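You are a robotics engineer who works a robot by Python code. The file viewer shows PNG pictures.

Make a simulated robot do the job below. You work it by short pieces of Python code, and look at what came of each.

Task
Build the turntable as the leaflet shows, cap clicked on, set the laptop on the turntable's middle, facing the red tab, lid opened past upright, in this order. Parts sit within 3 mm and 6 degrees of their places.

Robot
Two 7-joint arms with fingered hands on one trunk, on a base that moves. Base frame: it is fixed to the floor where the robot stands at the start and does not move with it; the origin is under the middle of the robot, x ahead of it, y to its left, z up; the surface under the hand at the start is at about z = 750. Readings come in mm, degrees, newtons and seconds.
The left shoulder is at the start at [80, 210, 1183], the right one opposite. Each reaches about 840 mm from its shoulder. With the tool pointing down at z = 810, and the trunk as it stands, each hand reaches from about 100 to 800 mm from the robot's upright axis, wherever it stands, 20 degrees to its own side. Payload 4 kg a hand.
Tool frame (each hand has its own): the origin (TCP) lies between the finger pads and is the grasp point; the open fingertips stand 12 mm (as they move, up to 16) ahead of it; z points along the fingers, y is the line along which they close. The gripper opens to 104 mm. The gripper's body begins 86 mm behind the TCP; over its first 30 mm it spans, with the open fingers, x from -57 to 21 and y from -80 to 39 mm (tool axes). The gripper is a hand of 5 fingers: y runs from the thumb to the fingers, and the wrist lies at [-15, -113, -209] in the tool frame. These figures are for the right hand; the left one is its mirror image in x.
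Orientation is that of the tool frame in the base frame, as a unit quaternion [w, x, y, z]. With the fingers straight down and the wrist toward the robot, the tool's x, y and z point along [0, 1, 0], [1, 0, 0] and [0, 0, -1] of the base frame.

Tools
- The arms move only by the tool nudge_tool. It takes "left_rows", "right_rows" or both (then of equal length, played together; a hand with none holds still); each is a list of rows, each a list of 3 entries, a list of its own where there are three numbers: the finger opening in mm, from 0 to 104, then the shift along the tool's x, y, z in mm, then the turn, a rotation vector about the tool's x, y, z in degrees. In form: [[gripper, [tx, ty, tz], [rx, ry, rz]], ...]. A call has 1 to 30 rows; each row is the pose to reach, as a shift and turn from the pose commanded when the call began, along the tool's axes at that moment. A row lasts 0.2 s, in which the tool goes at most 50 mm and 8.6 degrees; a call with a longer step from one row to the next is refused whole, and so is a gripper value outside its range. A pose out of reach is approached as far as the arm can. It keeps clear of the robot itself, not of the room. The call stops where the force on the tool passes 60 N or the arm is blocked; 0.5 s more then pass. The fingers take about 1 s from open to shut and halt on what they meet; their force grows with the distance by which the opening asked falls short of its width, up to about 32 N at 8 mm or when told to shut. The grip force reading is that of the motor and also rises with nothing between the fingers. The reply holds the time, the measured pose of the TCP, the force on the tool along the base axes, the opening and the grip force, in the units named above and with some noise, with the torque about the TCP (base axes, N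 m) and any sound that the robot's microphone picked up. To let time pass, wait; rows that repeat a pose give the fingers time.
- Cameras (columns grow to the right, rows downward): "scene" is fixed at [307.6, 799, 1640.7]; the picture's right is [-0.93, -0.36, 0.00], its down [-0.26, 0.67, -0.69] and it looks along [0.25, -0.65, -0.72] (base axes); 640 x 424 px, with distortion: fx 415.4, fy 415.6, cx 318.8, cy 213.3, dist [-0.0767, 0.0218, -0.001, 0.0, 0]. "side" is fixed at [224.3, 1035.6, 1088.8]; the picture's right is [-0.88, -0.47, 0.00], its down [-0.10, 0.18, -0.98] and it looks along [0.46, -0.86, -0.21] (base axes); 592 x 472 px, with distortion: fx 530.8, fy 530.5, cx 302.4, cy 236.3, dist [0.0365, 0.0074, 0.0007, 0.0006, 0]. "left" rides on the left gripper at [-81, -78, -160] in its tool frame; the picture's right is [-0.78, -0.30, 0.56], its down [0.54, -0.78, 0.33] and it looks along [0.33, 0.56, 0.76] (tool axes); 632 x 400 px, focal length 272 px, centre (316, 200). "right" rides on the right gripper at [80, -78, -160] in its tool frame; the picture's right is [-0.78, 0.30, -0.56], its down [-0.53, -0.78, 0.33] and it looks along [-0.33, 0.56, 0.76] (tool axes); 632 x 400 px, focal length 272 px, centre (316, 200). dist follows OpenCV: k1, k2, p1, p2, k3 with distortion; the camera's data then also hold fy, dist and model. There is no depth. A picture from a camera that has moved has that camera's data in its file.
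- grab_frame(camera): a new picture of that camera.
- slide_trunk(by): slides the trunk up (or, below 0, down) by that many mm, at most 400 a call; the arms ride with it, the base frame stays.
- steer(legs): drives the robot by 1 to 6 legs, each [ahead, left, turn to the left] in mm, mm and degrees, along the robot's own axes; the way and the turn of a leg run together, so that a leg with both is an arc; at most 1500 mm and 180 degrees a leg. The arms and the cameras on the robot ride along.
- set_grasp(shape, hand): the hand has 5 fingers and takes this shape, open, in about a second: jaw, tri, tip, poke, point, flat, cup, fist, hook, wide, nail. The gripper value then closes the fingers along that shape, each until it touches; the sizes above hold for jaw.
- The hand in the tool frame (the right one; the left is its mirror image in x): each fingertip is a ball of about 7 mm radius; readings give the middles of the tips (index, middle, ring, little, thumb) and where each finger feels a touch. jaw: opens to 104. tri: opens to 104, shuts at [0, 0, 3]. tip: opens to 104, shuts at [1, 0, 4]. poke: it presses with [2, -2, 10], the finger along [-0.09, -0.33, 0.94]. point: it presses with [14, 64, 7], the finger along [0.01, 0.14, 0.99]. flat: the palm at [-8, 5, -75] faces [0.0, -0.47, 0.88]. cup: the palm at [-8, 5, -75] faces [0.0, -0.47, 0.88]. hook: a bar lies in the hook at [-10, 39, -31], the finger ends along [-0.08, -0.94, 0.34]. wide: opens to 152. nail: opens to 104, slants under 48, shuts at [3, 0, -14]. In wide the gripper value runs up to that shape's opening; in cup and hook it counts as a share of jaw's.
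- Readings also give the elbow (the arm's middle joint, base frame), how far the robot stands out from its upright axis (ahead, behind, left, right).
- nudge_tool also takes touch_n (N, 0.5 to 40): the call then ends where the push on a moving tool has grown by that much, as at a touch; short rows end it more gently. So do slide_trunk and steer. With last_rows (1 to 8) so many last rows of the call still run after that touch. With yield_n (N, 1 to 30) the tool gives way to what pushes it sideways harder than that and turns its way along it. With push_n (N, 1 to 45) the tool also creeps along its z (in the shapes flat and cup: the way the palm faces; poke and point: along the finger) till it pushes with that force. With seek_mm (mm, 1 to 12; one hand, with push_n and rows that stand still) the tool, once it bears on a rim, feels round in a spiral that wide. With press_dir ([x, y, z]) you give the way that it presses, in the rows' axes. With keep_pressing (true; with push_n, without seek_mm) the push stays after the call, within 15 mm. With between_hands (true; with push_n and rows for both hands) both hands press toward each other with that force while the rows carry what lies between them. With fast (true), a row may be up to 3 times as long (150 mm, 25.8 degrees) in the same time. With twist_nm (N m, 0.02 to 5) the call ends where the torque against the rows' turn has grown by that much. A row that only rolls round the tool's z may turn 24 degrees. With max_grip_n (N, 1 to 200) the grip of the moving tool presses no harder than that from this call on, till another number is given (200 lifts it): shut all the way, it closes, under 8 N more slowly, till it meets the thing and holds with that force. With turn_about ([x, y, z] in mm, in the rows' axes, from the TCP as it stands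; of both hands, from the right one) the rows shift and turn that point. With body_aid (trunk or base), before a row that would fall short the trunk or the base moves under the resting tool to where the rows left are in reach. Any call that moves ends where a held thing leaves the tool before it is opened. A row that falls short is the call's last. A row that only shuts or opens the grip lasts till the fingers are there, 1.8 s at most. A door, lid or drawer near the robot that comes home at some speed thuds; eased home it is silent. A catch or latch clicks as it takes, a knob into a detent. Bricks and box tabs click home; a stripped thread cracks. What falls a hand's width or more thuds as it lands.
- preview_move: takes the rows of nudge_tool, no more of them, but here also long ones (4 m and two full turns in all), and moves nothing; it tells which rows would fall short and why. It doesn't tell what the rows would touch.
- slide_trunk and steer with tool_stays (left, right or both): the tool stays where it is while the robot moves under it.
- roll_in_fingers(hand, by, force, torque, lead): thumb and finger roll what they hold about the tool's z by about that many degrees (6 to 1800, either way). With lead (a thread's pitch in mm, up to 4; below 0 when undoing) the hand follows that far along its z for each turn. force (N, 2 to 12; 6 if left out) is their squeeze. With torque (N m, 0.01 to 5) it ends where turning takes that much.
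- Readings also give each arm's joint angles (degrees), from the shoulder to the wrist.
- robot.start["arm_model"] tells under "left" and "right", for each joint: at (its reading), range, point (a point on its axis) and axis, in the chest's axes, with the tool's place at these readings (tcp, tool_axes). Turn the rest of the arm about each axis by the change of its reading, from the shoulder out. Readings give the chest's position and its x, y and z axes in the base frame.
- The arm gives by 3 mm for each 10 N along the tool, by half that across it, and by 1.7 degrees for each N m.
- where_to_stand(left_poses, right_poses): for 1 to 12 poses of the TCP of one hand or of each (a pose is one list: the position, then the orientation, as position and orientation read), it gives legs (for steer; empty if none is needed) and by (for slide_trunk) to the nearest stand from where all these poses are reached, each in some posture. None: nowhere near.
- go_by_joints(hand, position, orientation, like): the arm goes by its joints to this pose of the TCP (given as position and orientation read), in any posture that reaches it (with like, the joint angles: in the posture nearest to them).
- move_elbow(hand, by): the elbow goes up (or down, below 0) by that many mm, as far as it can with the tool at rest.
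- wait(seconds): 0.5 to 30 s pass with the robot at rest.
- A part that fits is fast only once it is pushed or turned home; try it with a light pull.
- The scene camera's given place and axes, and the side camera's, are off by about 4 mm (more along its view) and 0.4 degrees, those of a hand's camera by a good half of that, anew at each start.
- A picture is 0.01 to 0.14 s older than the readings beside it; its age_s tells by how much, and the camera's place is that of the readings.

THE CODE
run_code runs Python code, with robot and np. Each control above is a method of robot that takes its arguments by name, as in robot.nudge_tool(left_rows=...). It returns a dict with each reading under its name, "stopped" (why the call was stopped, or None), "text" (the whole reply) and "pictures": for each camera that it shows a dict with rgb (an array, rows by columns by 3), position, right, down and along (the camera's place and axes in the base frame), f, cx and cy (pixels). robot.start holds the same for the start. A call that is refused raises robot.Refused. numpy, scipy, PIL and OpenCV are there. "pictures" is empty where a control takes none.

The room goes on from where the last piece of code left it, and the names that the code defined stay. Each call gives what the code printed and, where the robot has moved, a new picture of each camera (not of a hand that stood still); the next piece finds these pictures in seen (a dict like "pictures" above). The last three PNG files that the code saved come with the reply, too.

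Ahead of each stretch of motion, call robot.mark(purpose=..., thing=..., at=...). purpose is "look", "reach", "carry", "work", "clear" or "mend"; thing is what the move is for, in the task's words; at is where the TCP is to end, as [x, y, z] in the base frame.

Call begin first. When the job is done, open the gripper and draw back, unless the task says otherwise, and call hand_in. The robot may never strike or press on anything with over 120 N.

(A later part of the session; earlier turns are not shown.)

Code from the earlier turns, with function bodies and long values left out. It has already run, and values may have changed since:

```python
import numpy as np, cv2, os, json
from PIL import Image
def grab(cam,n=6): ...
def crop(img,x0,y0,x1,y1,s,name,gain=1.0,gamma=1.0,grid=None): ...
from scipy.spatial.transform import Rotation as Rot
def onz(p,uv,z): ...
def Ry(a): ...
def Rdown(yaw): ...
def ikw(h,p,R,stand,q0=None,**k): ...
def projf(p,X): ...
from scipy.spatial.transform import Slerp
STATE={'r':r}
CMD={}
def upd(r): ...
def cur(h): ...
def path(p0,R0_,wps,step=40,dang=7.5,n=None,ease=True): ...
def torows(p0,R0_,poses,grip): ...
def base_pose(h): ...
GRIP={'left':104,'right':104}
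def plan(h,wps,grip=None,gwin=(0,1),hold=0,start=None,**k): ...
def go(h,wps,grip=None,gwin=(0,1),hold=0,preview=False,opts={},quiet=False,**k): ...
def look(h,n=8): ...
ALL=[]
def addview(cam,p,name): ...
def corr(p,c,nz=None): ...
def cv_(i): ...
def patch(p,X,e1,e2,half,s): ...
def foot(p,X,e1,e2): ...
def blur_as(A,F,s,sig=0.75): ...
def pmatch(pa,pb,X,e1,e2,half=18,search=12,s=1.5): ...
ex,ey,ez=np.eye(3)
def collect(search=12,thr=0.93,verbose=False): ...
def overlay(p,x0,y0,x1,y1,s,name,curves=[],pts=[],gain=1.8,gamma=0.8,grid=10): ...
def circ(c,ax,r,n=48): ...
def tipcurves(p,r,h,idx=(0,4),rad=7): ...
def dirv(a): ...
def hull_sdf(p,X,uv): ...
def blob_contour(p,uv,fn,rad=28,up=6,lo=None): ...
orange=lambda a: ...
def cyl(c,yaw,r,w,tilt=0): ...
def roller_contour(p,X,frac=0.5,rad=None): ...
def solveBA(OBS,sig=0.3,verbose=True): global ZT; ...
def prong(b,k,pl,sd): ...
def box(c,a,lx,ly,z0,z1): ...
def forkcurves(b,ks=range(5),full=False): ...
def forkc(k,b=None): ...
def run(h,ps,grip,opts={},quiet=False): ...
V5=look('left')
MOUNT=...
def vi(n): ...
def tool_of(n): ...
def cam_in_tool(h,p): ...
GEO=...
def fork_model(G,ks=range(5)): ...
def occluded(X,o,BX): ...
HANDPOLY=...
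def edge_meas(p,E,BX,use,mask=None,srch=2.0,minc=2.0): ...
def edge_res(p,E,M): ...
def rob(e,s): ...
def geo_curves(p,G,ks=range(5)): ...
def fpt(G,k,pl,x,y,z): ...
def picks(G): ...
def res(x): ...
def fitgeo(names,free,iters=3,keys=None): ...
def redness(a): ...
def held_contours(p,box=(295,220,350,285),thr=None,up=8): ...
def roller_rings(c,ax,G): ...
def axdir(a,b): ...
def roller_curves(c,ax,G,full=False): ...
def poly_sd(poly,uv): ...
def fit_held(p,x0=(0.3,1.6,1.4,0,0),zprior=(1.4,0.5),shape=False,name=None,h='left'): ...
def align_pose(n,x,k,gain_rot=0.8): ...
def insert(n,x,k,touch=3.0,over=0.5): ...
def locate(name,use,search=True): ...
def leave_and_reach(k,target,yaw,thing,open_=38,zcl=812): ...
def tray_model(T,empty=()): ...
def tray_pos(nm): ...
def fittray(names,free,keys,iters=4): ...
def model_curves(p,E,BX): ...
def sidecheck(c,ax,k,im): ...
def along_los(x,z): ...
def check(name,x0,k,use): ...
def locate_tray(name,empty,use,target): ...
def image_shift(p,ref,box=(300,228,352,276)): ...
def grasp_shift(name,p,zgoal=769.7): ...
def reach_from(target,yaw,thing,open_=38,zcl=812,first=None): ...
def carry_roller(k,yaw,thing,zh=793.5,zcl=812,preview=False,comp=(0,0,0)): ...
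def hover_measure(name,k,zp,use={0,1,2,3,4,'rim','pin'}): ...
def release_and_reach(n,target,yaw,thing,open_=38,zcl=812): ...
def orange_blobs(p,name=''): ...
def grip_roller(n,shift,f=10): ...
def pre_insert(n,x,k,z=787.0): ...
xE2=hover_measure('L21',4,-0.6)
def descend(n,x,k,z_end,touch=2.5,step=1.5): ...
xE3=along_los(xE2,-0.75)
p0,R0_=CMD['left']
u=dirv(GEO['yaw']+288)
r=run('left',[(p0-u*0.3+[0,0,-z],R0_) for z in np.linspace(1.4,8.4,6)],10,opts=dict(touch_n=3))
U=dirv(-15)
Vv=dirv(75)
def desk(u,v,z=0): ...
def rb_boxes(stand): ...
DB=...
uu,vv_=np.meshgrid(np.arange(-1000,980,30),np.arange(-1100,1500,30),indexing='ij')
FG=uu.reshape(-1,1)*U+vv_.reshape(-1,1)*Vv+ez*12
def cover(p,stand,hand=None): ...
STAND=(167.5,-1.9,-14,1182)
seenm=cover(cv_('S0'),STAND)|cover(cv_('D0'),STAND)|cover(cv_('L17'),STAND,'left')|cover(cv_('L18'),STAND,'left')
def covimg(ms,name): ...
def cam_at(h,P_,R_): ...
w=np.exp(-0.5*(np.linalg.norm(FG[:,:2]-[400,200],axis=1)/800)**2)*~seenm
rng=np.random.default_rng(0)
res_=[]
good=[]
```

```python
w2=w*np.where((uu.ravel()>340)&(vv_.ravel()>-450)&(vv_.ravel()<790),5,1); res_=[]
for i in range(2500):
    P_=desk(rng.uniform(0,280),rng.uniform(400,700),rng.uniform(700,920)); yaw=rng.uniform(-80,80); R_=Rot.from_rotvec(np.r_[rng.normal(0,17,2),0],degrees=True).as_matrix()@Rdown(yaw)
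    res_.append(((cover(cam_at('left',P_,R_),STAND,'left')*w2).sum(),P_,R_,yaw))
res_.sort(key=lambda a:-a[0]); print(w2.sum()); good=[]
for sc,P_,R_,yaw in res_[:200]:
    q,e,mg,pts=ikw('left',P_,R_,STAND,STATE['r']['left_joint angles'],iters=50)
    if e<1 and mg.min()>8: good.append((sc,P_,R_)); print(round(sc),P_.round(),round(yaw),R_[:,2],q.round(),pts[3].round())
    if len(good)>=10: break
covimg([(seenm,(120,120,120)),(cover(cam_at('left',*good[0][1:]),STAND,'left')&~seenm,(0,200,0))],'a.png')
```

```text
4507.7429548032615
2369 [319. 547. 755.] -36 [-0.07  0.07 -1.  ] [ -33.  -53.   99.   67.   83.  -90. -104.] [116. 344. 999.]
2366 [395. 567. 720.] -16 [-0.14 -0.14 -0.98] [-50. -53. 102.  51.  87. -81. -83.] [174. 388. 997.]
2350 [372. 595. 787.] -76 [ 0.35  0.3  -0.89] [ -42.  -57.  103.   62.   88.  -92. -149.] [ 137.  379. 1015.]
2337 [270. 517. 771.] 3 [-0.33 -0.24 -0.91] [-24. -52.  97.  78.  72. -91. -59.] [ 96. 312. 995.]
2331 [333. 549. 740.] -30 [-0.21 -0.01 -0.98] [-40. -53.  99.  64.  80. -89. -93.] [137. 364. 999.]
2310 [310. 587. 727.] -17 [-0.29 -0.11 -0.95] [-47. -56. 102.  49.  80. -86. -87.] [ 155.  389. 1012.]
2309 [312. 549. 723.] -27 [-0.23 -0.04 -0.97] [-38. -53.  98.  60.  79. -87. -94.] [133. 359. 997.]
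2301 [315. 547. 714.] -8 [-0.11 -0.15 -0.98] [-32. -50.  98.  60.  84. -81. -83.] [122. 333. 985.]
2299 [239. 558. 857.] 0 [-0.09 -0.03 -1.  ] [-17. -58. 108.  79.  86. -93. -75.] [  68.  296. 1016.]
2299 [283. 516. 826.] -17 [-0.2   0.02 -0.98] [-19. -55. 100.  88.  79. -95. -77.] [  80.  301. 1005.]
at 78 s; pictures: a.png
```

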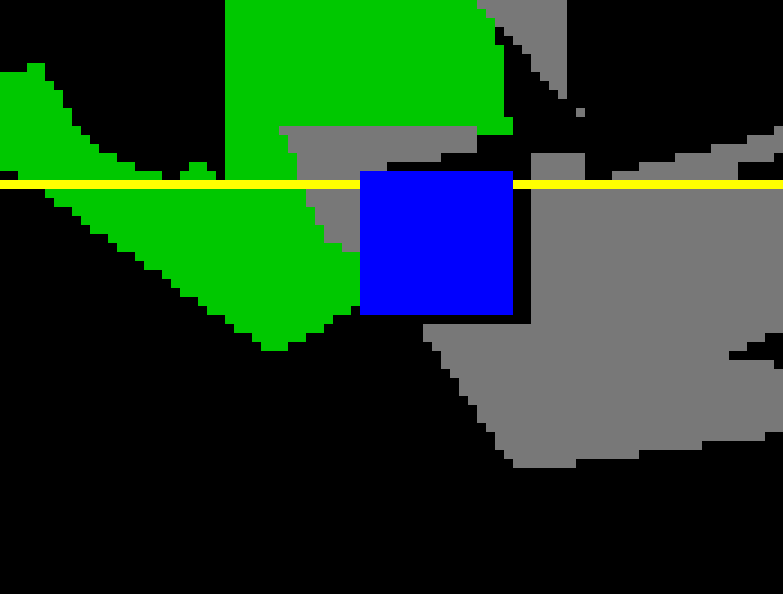

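```python
CMD['left']=tool_of('L23'); p0,R0_=CMD['left']
robot.mark(purpose='clear',thing='roller',at=[float(p0[0]),float(p0[1]),float(p0[2])+8])
r=run('left',[(p0,R0_),(p0+[0,0,2.5],R0_),(p0+[0,0,8],R0_)],[29,38,38],quiet=True); print(r['stopped'])
p0,R0_=base_pose('left')
Pl=np.array([320,535,790.]); Rl=Ry(7)@Rdown(-22); print(Rl[:,2])
wps=[(p0+[0,0,30],R0_),(np.array([545,180,845.]),Rdown(0)),(np.array([390,430,835.]),Rdown(-15)),(Pl,Rl)]
go('left',wps,preview=True)
```

```text
None
[-0.12  0.   -0.99]
17 every row is in reach
left fingertips at the last pose, as now bent (base frame): [[343.0, 524.0, 786.0], [325.0, 544.0, 841.0], [329.0, 560.0, 850.0], [334.0, 571.0, 856.0], [294.0, 544.0, 793.0]]
at 80 s; pictures: scene, left, side
```

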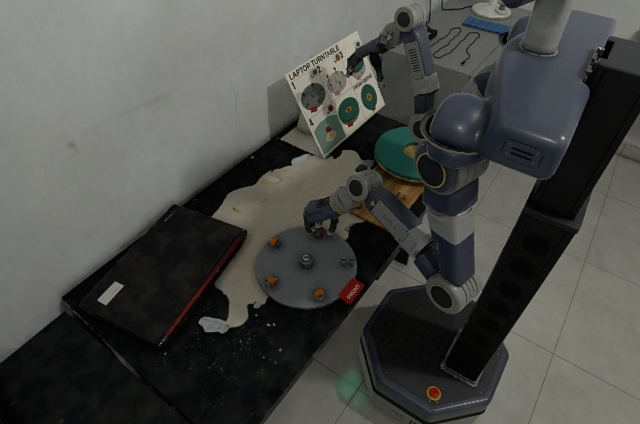

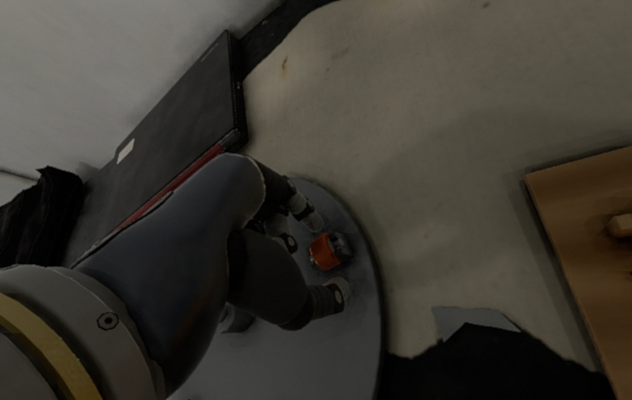

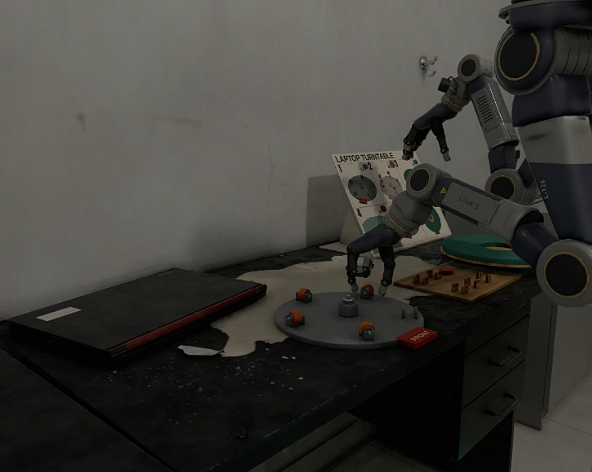

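```python
robot.mark(purpose='mend',thing='fallen roller (find it)',at=[320,535,790])
r=go('left',wps)
VS1=look('left',10); addview('left',VS1,'LS1')
orange_blobs(VS1,'left')
crop(VS1['rgb'],0,0,632,400,2.2,'a.png',2.6,0.7,50)
```

```text
t 83.7 stopped None base [167.5, -1.8, -14.0] chest [170.0, 0.1, 1182.9]
  left {'position': [319.0, 534.2, 792.6], 'orientation': [-0.036, 0.826, 0.561, -0.048], 'wrist_force': [-0.1, -0.2, 0.6], 'wrist_torque': [0.04, 0.0, 0.01], 'gripper_width': 39.2, 'grasp_force': 0.1, 'fingertips': [[-0.8, 27.4, 4.2], [8.7, -4.1, -47.1], [24.0, -6.6, -55.7], [36.0, -8.0, -61.3], [-0.9, -27.1, 3.2]], 'joint angles': [-26.1, -55.5, 96.3, 77.6, 85.7, -87.8, -85.7], 'elbow': [97.4, 325.0, 1009.3]}
  ["left joints allow a turn about the tool's z of: [100.0, -310.0]"]
  rows 17 err [-1.  -0.8  2.6] [ 0.37 -0.13  0.34]
left [((183, 30), 203), ((627, 205), 115), ((27, 344), 9), ((36, 354), 8), ((48, 366), 39), ((55, 374), 14), ((67, 391), 10)]
at 84 s; pictures: scene, left, side, a.png
```

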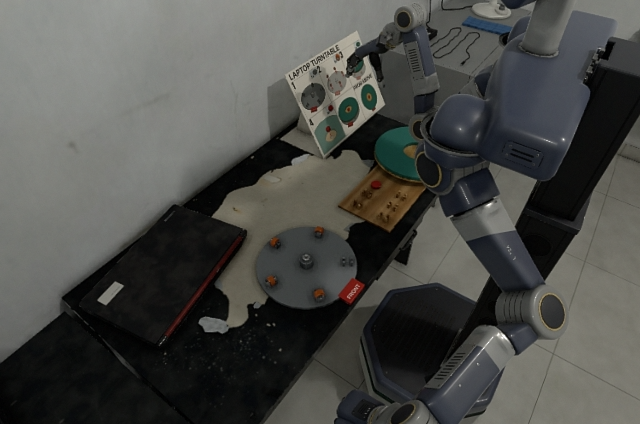

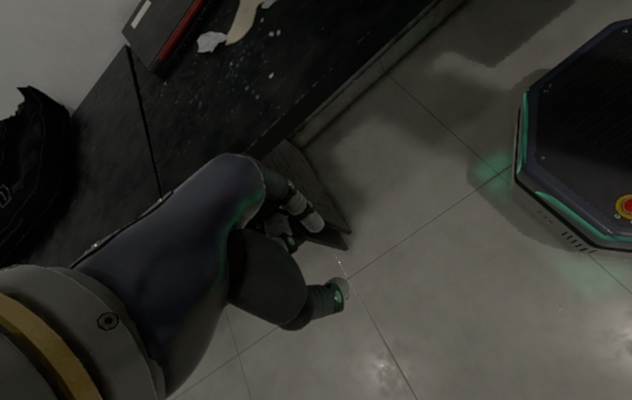

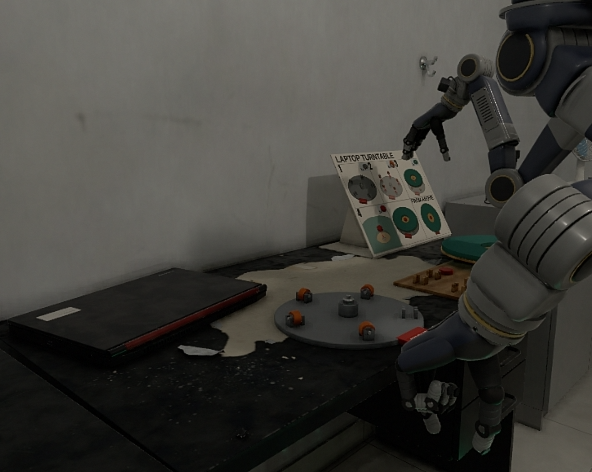

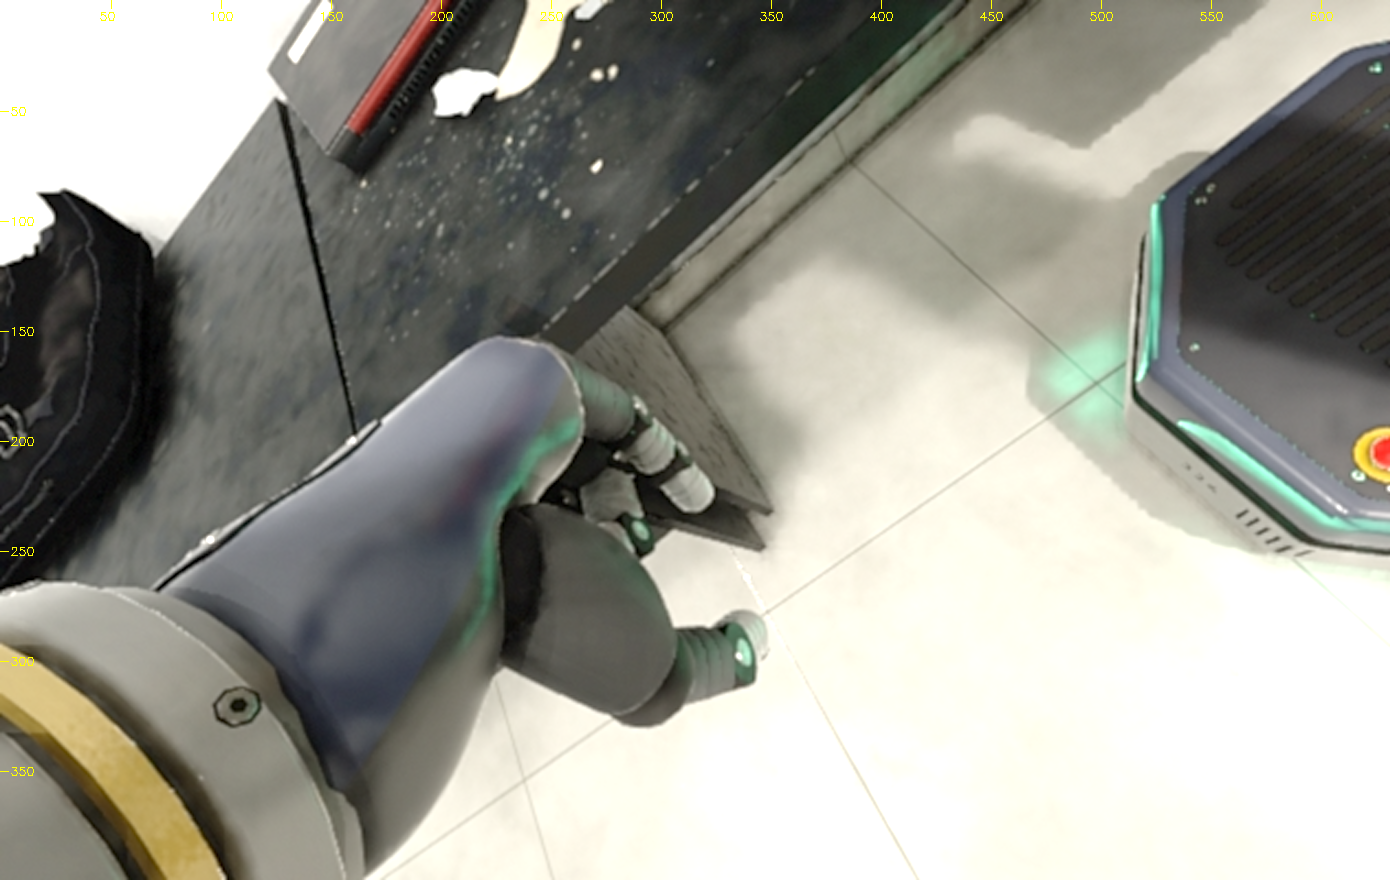

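```python
DB[0]=(np.zeros(3),U,Vv,np.array([347,-405,715]),np.array([950,1700,747]))
DB[1]=(np.zeros(3),U,Vv,np.array([362,-170,410]),np.array([900,133,715])); DB[2]=(np.zeros(3),U,Vv,np.array([450,-405,0]),np.array([930,-385,715])); DB[3]=(np.zeros(3),U,Vv,np.array([450,770,0]),np.array([930,790,715]))
print(onz(cv_('LS1'),[(350,233),(347,249),(301,148),(386,73)],0)@np.array([U,Vv]).T)
seenm=cover(cv_('S0'),STAND)|cover(cv_('D0'),STAND)|cover(cv_('L17'),STAND,'left')|cover(cv_('L18'),STAND,'left')|cover(cv_('LS1'),STAND,'left')
w=np.exp(-0.5*(np.linalg.norm(FG[:,:2]-[300,100],axis=1)/900)**2)*~seenm*~((np.abs(uu.ravel()-160)<245)&(np.abs(vv_.ravel()-42)<245))
p0,R0_=base_pose('left'); res_=[]
for i in range(3000):
    P_=p0+rng.normal(0,1,3)*[90,70,70]; R_=Rot.from_rotvec(rng.normal(0,35,3),degrees=True).as_matrix()@R0_
    if P_@U>270: continue
    res_.append(((cover(cam_at('left',P_,R_),STAND,'left')*w).sum(),P_,R_))
res_.sort(key=lambda a:-a[0]); print(w.sum()); good=[]
for sc,P_,R_ in res_[:250]:
    q,e,mg,pts=ikw('left',P_,R_,STAND,STATE['r']['left_joint angles'],iters=50)
    if e<1 and mg.min()>8: good.append((sc,P_,R_)); print(round(sc),P_.round(),Rot.from_matrix(R_@R0_.T).as_rotvec(degrees=True).round(),q.round(),pts[3].round())
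    if len(good)>=10: break
covimg([(seenm,(120,120,120)),(cover(cam_at('left',*good[0][1:]),STAND,'left')&~seenm,(0,200,0))],'a.png')
```

```text
[[471.97 769.95]
 [427.79 813.12]
 [956.67 752.13]
 [951.09 263.77]]
1558.4387698037153
801 [323. 510. 770.] [  9.  58. -19.] [ -61.  -56.   80.   76.   48. -107.  -57.] [ 208.  419. 1016.]
788 [317. 589. 699.] [  8.  48. -36.] [-67. -52.  91.  50.  45. -92. -92.] [236. 415. 999.]
773 [323. 568. 739.] [  3.  43. -35.] [-62. -56.  91.  59.  53. -99. -90.] [ 215.  419. 1013.]
764 [200. 513. 724.] [34. 64. 41.] [-25. -26.  85.  82. -15. -95. -30.] [176. 254. 914.]
763 [318. 553. 757.] [14. 50. -6.] [ -55.  -52.   91.   73.   39. -100.  -59.] [192. 396. 995.]
756 [322. 566. 703.] [-4. 54.  6.] [-76. -57.  92.  32.  61. -92. -59.] [ 271.  435. 1018.]
756 [223. 490. 854.] [32. 24. 99.] [ 18.  -7.  76. 123. -22. -92. -13.] [252. 161. 885.]
741 [306. 562. 798.] [ 19.  48. -35.] [ -49.  -53.   88.   85.   36. -105.  -84.] [ 166.  389. 1003.]
740 [328. 586. 617.] [  7.  43. -87.] [ -75.  -48.   75.   41.   45.  -80. -131.] [268. 410. 986.]
739 [165. 500. 822.] [19. 45.  8.] [ -10.  -48.   87.  105.   30. -103.  -69.] [ 81. 254. 981.]
at 84 s; pictures: a.png
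```

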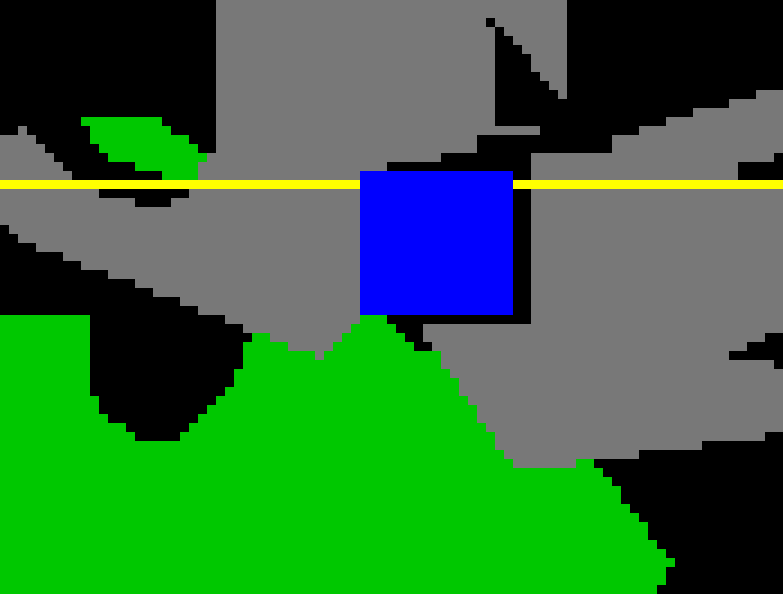

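```python
Pl=np.array([305,530,775.]); Rl=Rot.from_rotvec([12,52,-14],degrees=True).as_matrix()@R0_
rows,ps,_=plan('left',[(Pl,Rl)]); t=robot.preview_move(left_rows=rows)['text']; print(t); assert 'every row' in t
robot.mark(purpose='mend',thing='fallen roller (find it)',at=[305,530,775])
r=go('left',[(Pl,Rl)])
VS2=look('left',10); addview('left',VS2,'LS2')
orange_blobs(VS2,'left')
crop(VS2['rgb'],0,0,632,400,2.2,'a.png',1.8,0.8,50)
```

```text
every row is in reach
left fingertips at the last pose, as now bent (base frame): [[310.0, 519.0, 754.0], [346.0, 525.0, 803.0], [358.0, 537.0, 805.0], [368.0, 545.0, 807.0], [292.0, 541.0, 800.0]]
t 86.0 stopped None base [167.5, -1.9, -14.0] chest [170.4, -0.2, 1183.1]
  left {'position': [303.6, 530.2, 779.5], 'orientation': [-0.365, 0.772, 0.389, -0.345], 'wrist_force': [0.0, 0.2, -0.1], 'wrist_torque': [0.02, 0.02, -0.01], 'gripper_width': 39.2, 'grasp_force': 0.2, 'fingertips': [[-0.8, 27.4, 4.2], [8.7, -4.1, -47.1], [24.0, -6.6, -55.7], [36.0, -8.0, -61.3], [-0.9, -27.1, 3.2]], 'joint angles': [-51.3, -58.2, 80.9, 81.1, 48.4, -101.6, -58.5], 'elbow': [170.3, 408.2, 1028.7]}
  ["left joints allow a turn about the tool's z of: [130.0, -180.0]"]
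  rows 9 err [-1.4  0.2  4.5] [0.31 0.01 0.08]
left [((400, 26), 107), ((50, 368), 4)]
at 86 s; pictures: scene, left, side, a.png
```

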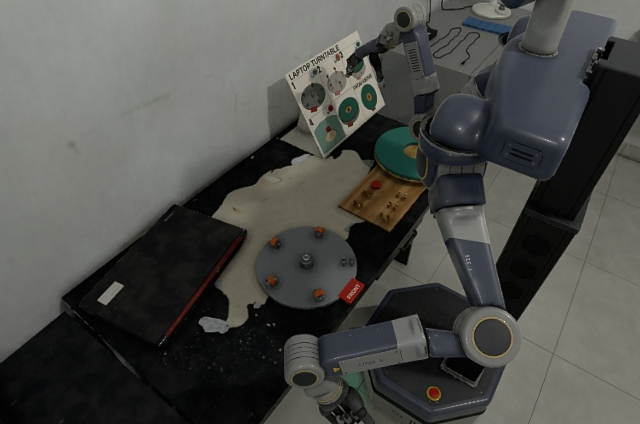

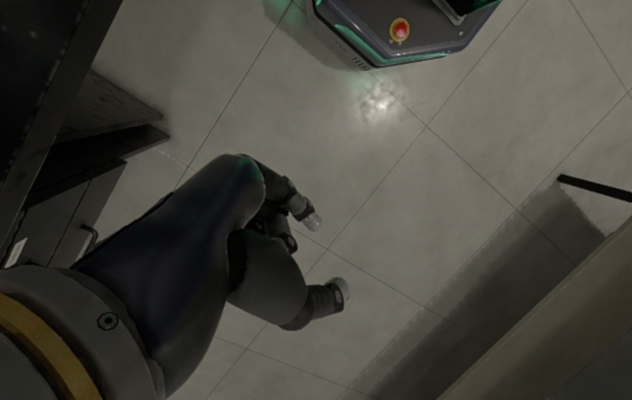

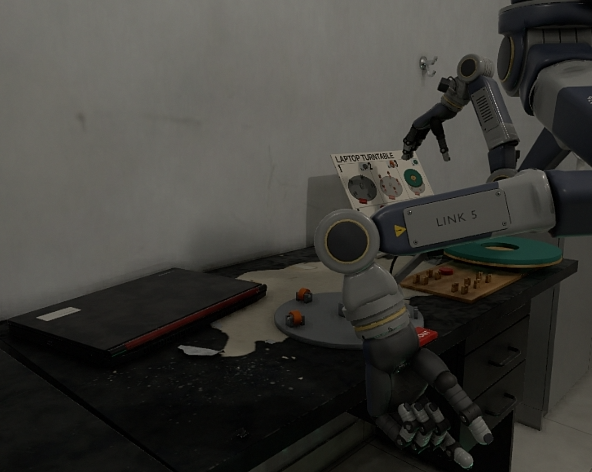

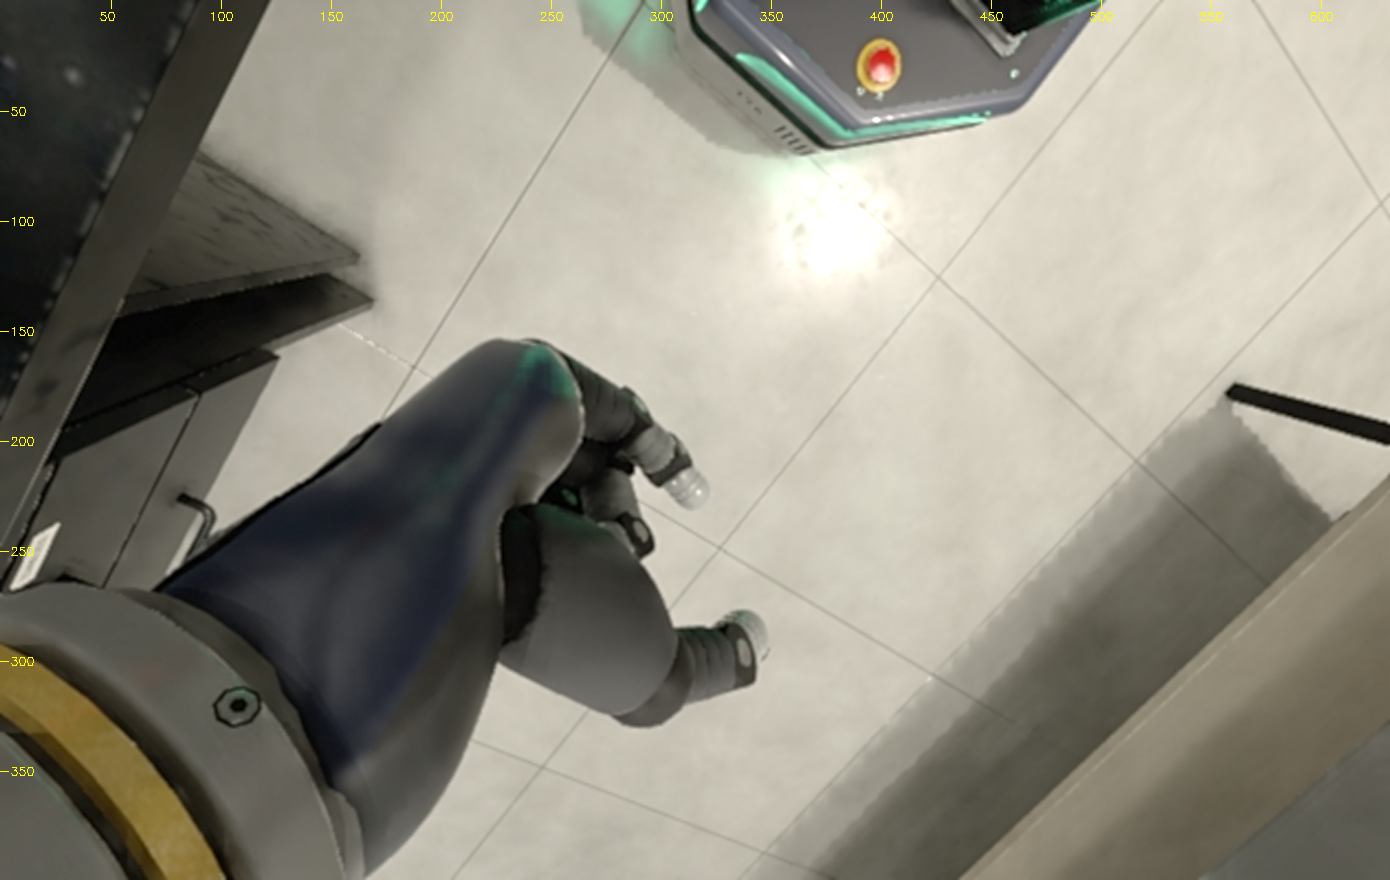

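```python
print('leg behind',onz(cv_('LS2'),[(558,178),(345,395)],0)@np.array([U,Vv]).T)
seenm|=cover(cv_('LS2'),STAND,'left')
w=np.exp(-0.5*(np.linalg.norm(FG[:,:2]-[450,0],axis=1)/600)**2)*~seenm*~((np.abs(uu.ravel()-160)<215)&(np.abs(vv_.ravel()-42)<215))*(vv_.ravel()<700)
res_=[]
for i in range(3500):
    P_=desk(rng.uniform(0,270),rng.uniform(-600,-250),rng.uniform(650,950)); yaw=rng.uniform(-60,100); R_=Rot.from_rotvec(np.r_[rng.normal(0,22,2),0],degrees=True).as_matrix()@Rdown(yaw)
    res_.append(((cover(cam_at('right',P_,R_),STAND,'right')*w).sum(),P_,R_,yaw))
res_.sort(key=lambda a:-a[0]); print(w.sum()); good=[]
for sc,P_,R_,yaw in res_[:250]:
    q,e,mg,pts=ikw('right',P_,R_,STAND,STATE['r']['right_joint angles'],iters=50)
    if e<1 and mg.min()>8: good.append((sc,P_,R_)); print(round(sc),P_.round(),round(yaw),R_[:,2],q.round(),pts[3].round())
    if len(good)>=10: break
covimg([(seenm,(120,120,120)),(cover(cam_at('right',*good[0][1:]),STAND,'right')&~seenm,(0,200,0))],'a.png')
```

```text
leg behind [[-915.7    60.39]
 [-898.01 1521.71]]
303.0593460878539
218 [ -82. -425.  794.] -46 [ 0.01  0.52 -0.86] [  95.   68.   96.   68.  -74. -102. -128.] [ 118. -494. 1071.]
217 [ -77. -436.  724.] -27 [-0.14  0.56 -0.82] [  95.   57.   87.   52.  -69.  -99. -129.] [ 129. -467. 1016.]
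212 [  -8. -475.  746.] -55 [ 0.07  0.46 -0.89] [  80.   54.   91.   74.  -47. -103. -111.] [ 193. -467. 1006.]
211 [ -88. -464.  741.] -57 [ 0.06  0.22 -0.97] [ -4. -49. 100.  68.  78. -81. -67.] [ -25. -166.  982.]
211 [ -82. -516.  793.] -38 [-0.17  0.23 -0.96] [  88.   61.   83.   70.  -48. -103. -131.] [ 157. -484. 1034.]
209 [-115. -459.  675.] -34 [-0.06  0.18 -0.98] [ -16.  -51.   99.   46.   83.  -80. -100.] [ -40. -214.  991.]
209 [  92. -521.  691.] -31 [-0.2   0.25 -0.95] [  60.   20.   58.   80.    1. -100.  -96.] [ 234. -311.  898.]
207 [ -37. -494.  748.] -26 [-0.32  0.39 -0.86] [  75.   50.   79.   71.  -49. -101. -128.] [ 214. -451.  986.]
207 [  40. -518.  672.] -19 [-0.38  0.37 -0.85] [  66.   34.   65.   64.  -29.  -96. -112.] [ 238. -381.  930.]
206 [ -69. -557.  861.] -59 [ 0.13  0.44 -0.89] [  93.   77.   91.   57.  -66. -105.  -99.] [ 123. -509. 1114.]
at 86 s; pictures: a.png
```

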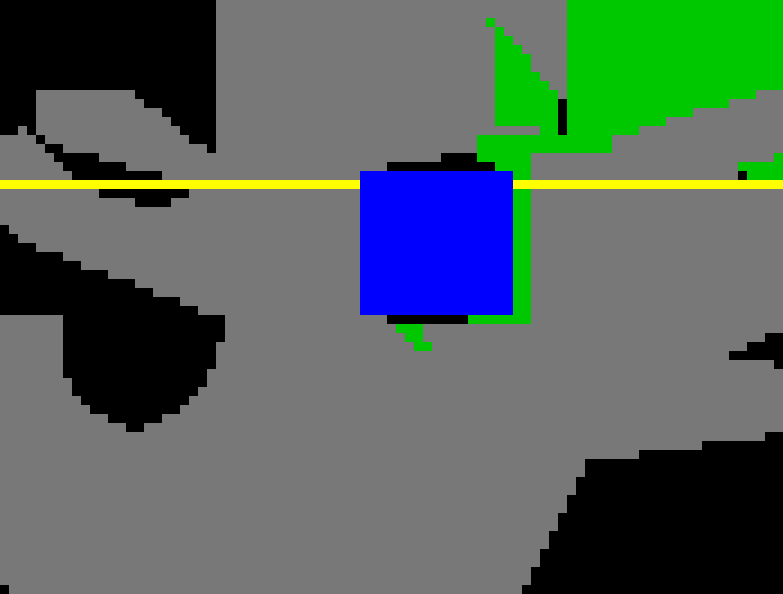

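```python
def chroma(p,s=1.1):
    a=cv2.GaussianBlur(p['rgb'].astype(np.float32),(0,0),0.7); c=(a[...,0]-a[...,1])/(a.sum(-1)/3+8)
    c=c-cv2.medianBlur(np.clip(128+c*100,0,255).astype(np.uint8),21).astype(np.float32)/100+1.28
    g=255*(np.clip(a.mean(2)*1.5,0,255)/255)**0.6*0.6; im=np.stack([g,g,g],-1); im[...,0]+=np.clip((c-0.05)*1500,0,255)
    return cv2.resize(np.clip(im,0,255).astype(np.uint8),(int(640*s),int(420*s)))
Gs={c:grab(c,10) for c in ['scene','side','right']}
Image.fromarray(np.vstack([np.hstack([chroma(VS1),chroma(VS2)]),np.hstack([chroma(Gs['scene']),chroma(Gs['side'])])])).save('a.png')
Image.fromarray(np.vstack([np.hstack([chroma(ALL[vi('L18')]['p']),chroma(ALL[vi('L20')]['p'])]),np.hstack([chroma(Gs['right']),chroma(ALL[vi('L17')]['p'])])])).save('b.png')
```

```text
at 86 s; pictures: a.png, b.png
```

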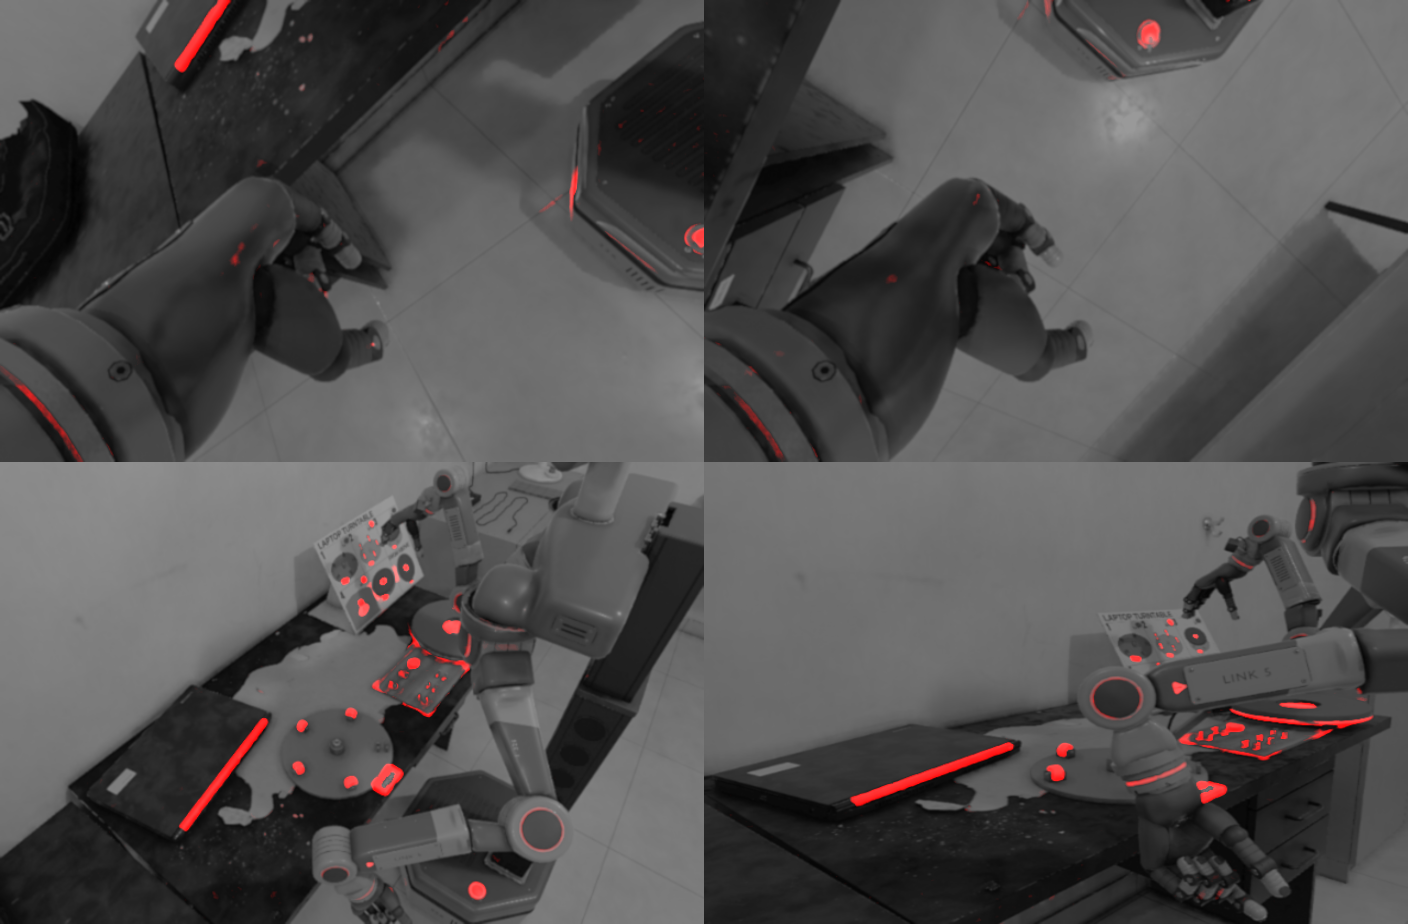

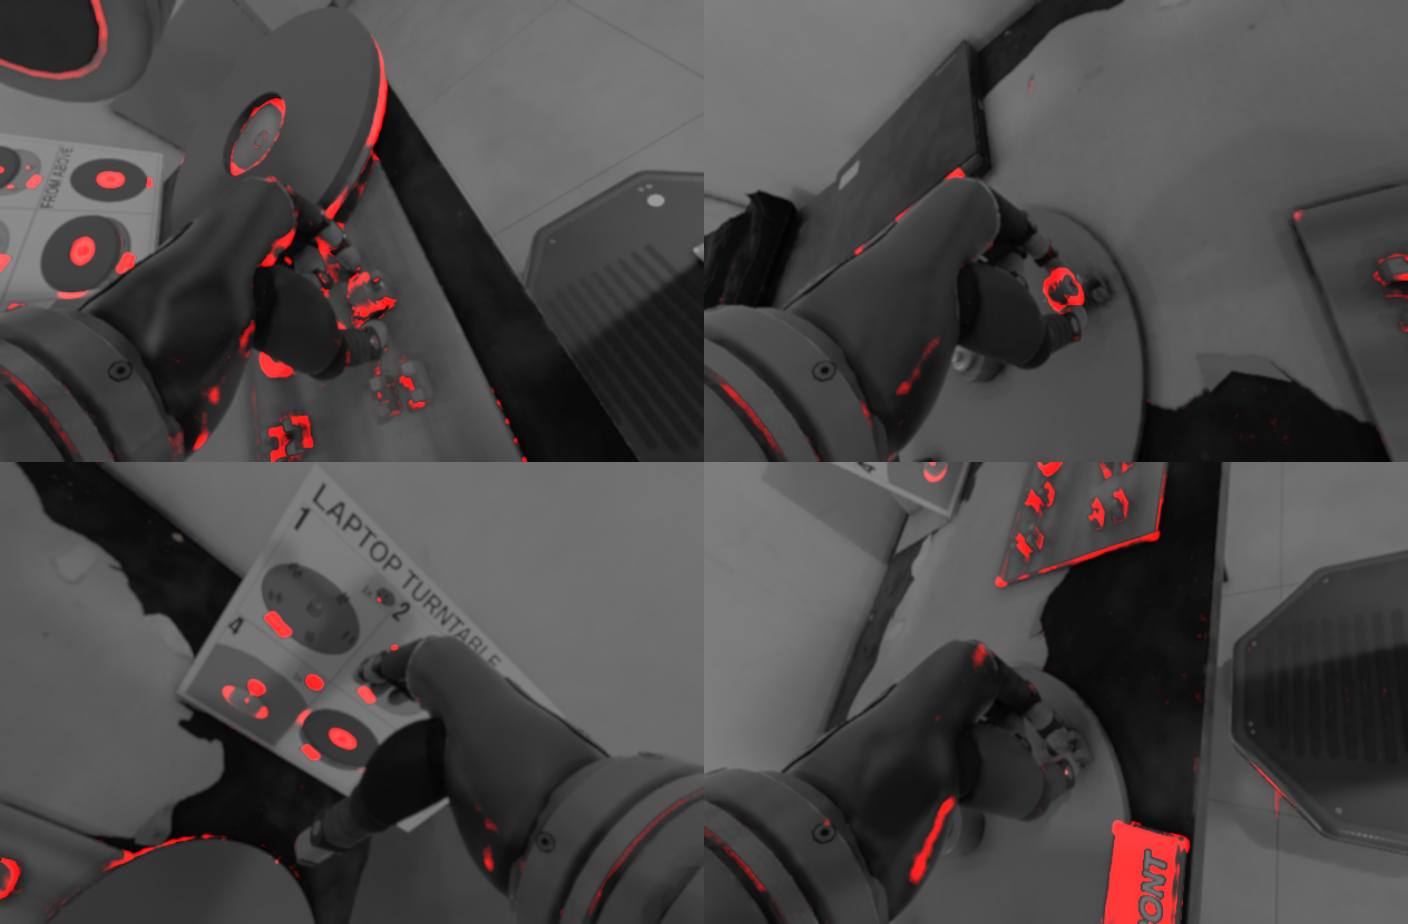

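```python
print('grey cabinet foot',onz(cv_('D0'),[(539,430),(514,421),(545,415),(591,368)],0)@np.array([U,Vv]).T)
w3=w*(vv_.ravel()>-700)*np.where(vv_.ravel()>-420,3,1); res_=[]
for i in range(3000):
    P_=desk(rng.uniform(80,260),rng.uniform(-560,-280),rng.uniform(680,900)); yaw=rng.uniform(-60,60); R_=Rot.from_rotvec(np.r_[rng.normal(0,18,2),0],degrees=True).as_matrix()@Rdown(yaw)
    res_.append(((cover(cam_at('right',P_,R_),STAND,'right')*w3).sum(),P_,R_,yaw))
res_.sort(key=lambda a:-a[0]); print(w3.sum()); good=[]
for sc,P_,R_,yaw in res_[:150]:
    q,e,mg,pts=ikw('right',P_,R_,STAND,STATE['r']['right_joint angles'],iters=50)
    if e<1 and mg.min()>8: good.append((sc,P_,R_)); print(round(sc),P_.round(),round(yaw),R_[:,2],q.round(),pts[3].round())
    if len(good)>=8: break
covimg([(seenm,(120,120,120)),(cover(cam_at('right',*good[0][1:]),STAND,'right')&~seenm,(0,200,0))],'a.png')
Pl,Rl=good[0][1:]; p0,R0_=base_pose('right')
wpsR=[(np.array([400,-420,930.]),Rdown(-20)),(np.array([170,-470,850.]),Slerp([0,1],Rot.from_matrix([Rdown(-20),Rl]))(0.6).as_matrix()),(Pl,Rl)]
go('right',wpsR,preview=True)
```

```text
grey cabinet foot [[  531.18  -825.26]
 [  619.51  -821.68]
 [  551.99  -946.28]
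 [  546.92 -1509.07]]
619.0820693950885
406 [ -29. -469.  801.] -42 [-0.09  0.48 -0.87] [  79.   67.   95.   78.  -68. -102. -126.] [ 196. -501. 1065.]
405 [  14. -443.  772.] -40 [ 0.07  0.49 -0.87] [  79.   62.  100.   77.  -65. -106. -128.] [ 195. -492. 1046.]
404 [ -26. -493.  774.] -25 [-0.21  0.38 -0.9 ] [  77.   58.   86.   72.  -58. -105. -133.] [ 206. -477. 1021.]
395 [  -5. -520.  728.] -36 [ 0.01  0.33 -0.94] [  85.   51.   81.   61.  -38. -105. -119.] [ 177. -455.  991.]
395 [ -11. -527.  706.] -34 [-0.02  0.34 -0.94] [  87.   50.   79.   55.  -38. -101. -118.] [ 168. -450.  986.]
394 [  65. -565.  705.] -8 [-0.31  0.16 -0.94] [  70.   34.   53.   67.  -14. -103. -119.] [ 225. -378.  926.]
394 [ -13. -499.  742.] -5 [-0.41  0.35 -0.85] [  72.   46.   72.   67.  -50. -106. -137.] [ 227. -433.  970.]
394 [  31. -548.  761.] -40 [-0.14  0.12 -0.98] [  72.   31.   61.   85.   -1. -107. -102.] [ 219. -367.  919.]
20 every row is in reach
right fingertips at the last pose, as now bent (base frame): [[16.0, -497.0, 777.0], [5.0, -509.0, 771.0], [-7.0, -522.0, 769.0], [-16.0, -540.0, 782.0], [-73.0, -435.0, 822.0]]
at 86 s; pictures: scene, side, a.png
```

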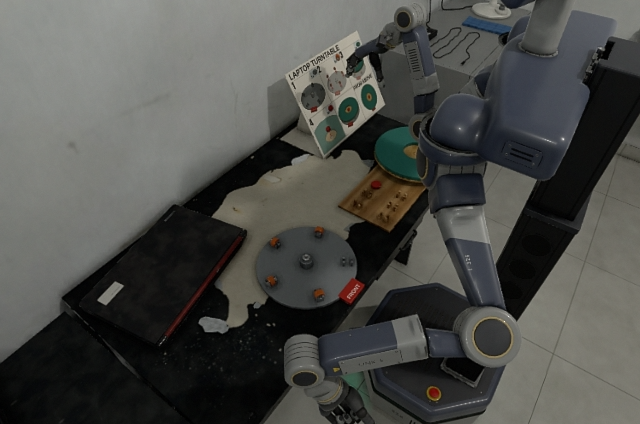

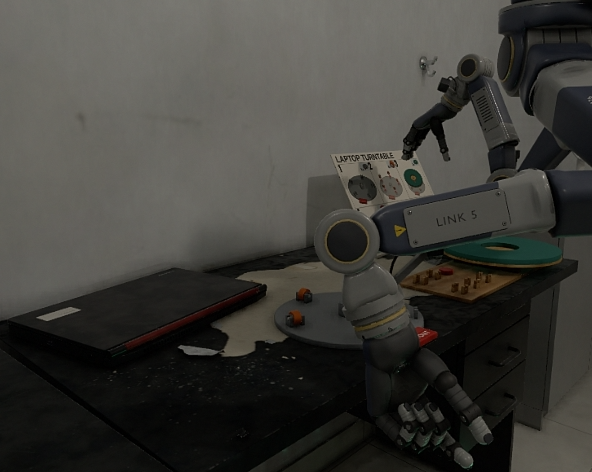

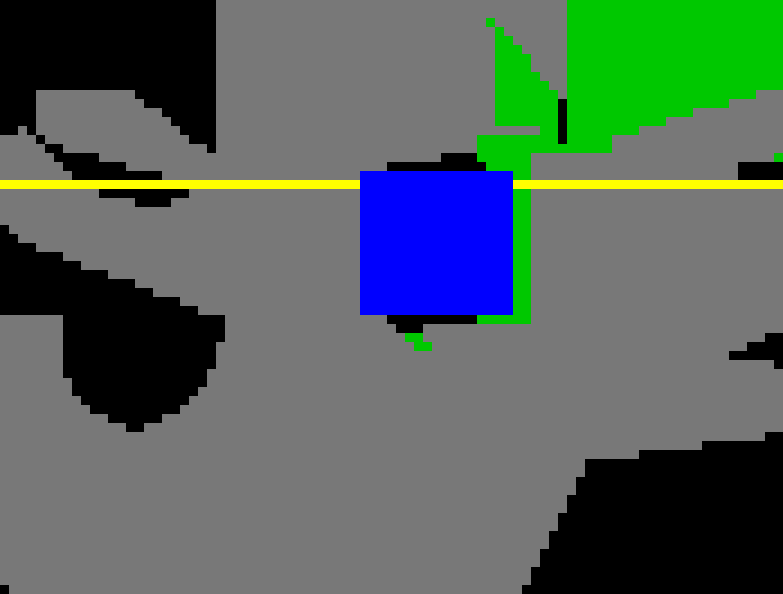

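```python
Pl,Rl=good[5][1:]; Pl=Pl+[10,10,20]
wpsR=[(np.array([400,-430,935.]),Rdown(-14)),(np.array([180,-510,850.]),Slerp([0,1],Rot.from_matrix([Rdown(-14),Rl]))(0.6).as_matrix()),(Pl,Rl)]
rows,ps,_=plan('right',wpsR); t=robot.preview_move(right_rows=rows)['text']; print(t); assert 'every row' in t
robot.mark(purpose='mend',thing='fallen roller (find it)',at=[float(a) for a in Pl])
r=go('right',wpsR)
VS3=look('right',10); addview('right',VS3,'RS3')
orange_blobs(VS3,'right')
crop(VS3['rgb'],0,0,632,400,2.2,'a.png',2.4,0.75,50)
```

```text
every row is in reach
right fingertips at the last pose, as now bent (base frame): [[128.0, -556.0, 704.0], [126.0, -572.0, 700.0], [124.0, -590.0, 702.0], [125.0, -607.0, 719.0], [17.0, -547.0, 742.0]]
t 92.5 stopped None base [167.5, -1.8, -14.0] chest [169.7, -0.2, 1181.9]
  right {'position': [74.4, -555.5, 722.0], 'orientation': [-0.163, 0.746, 0.642, -0.067], 'wrist_force': [0.4, -0.1, -0.1], 'wrist_torque': [0.01, 0.03, 0.0], 'gripper_width': 103.6, 'grasp_force': 0.1, 'fingertips': [[5.6, 58.4, 3.0], [-10.6, 58.7, 3.8], [-27.6, 59.0, 0.1], [-42.9, 57.1, -19.6], [0.1, -59.6, 2.1]], 'joint angles': [59.3, 63.8, 105.1, 72.4, -62.6, -87.0, -144.0], 'elbow': [291.6, -479.3, 1053.7]}
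  ["right joints allow a turn about the tool's z of: [360.0, -60.0]"]
  rows 19 err [-0.5 -0.8 -3.4] [ 0.05  0.05 -0.08]
right [((584, 314), 2), ((580, 318), 2), ((556, 346), 2), ((540, 369), 3)]
at 92 s; pictures: scene, right, side, a.png
```

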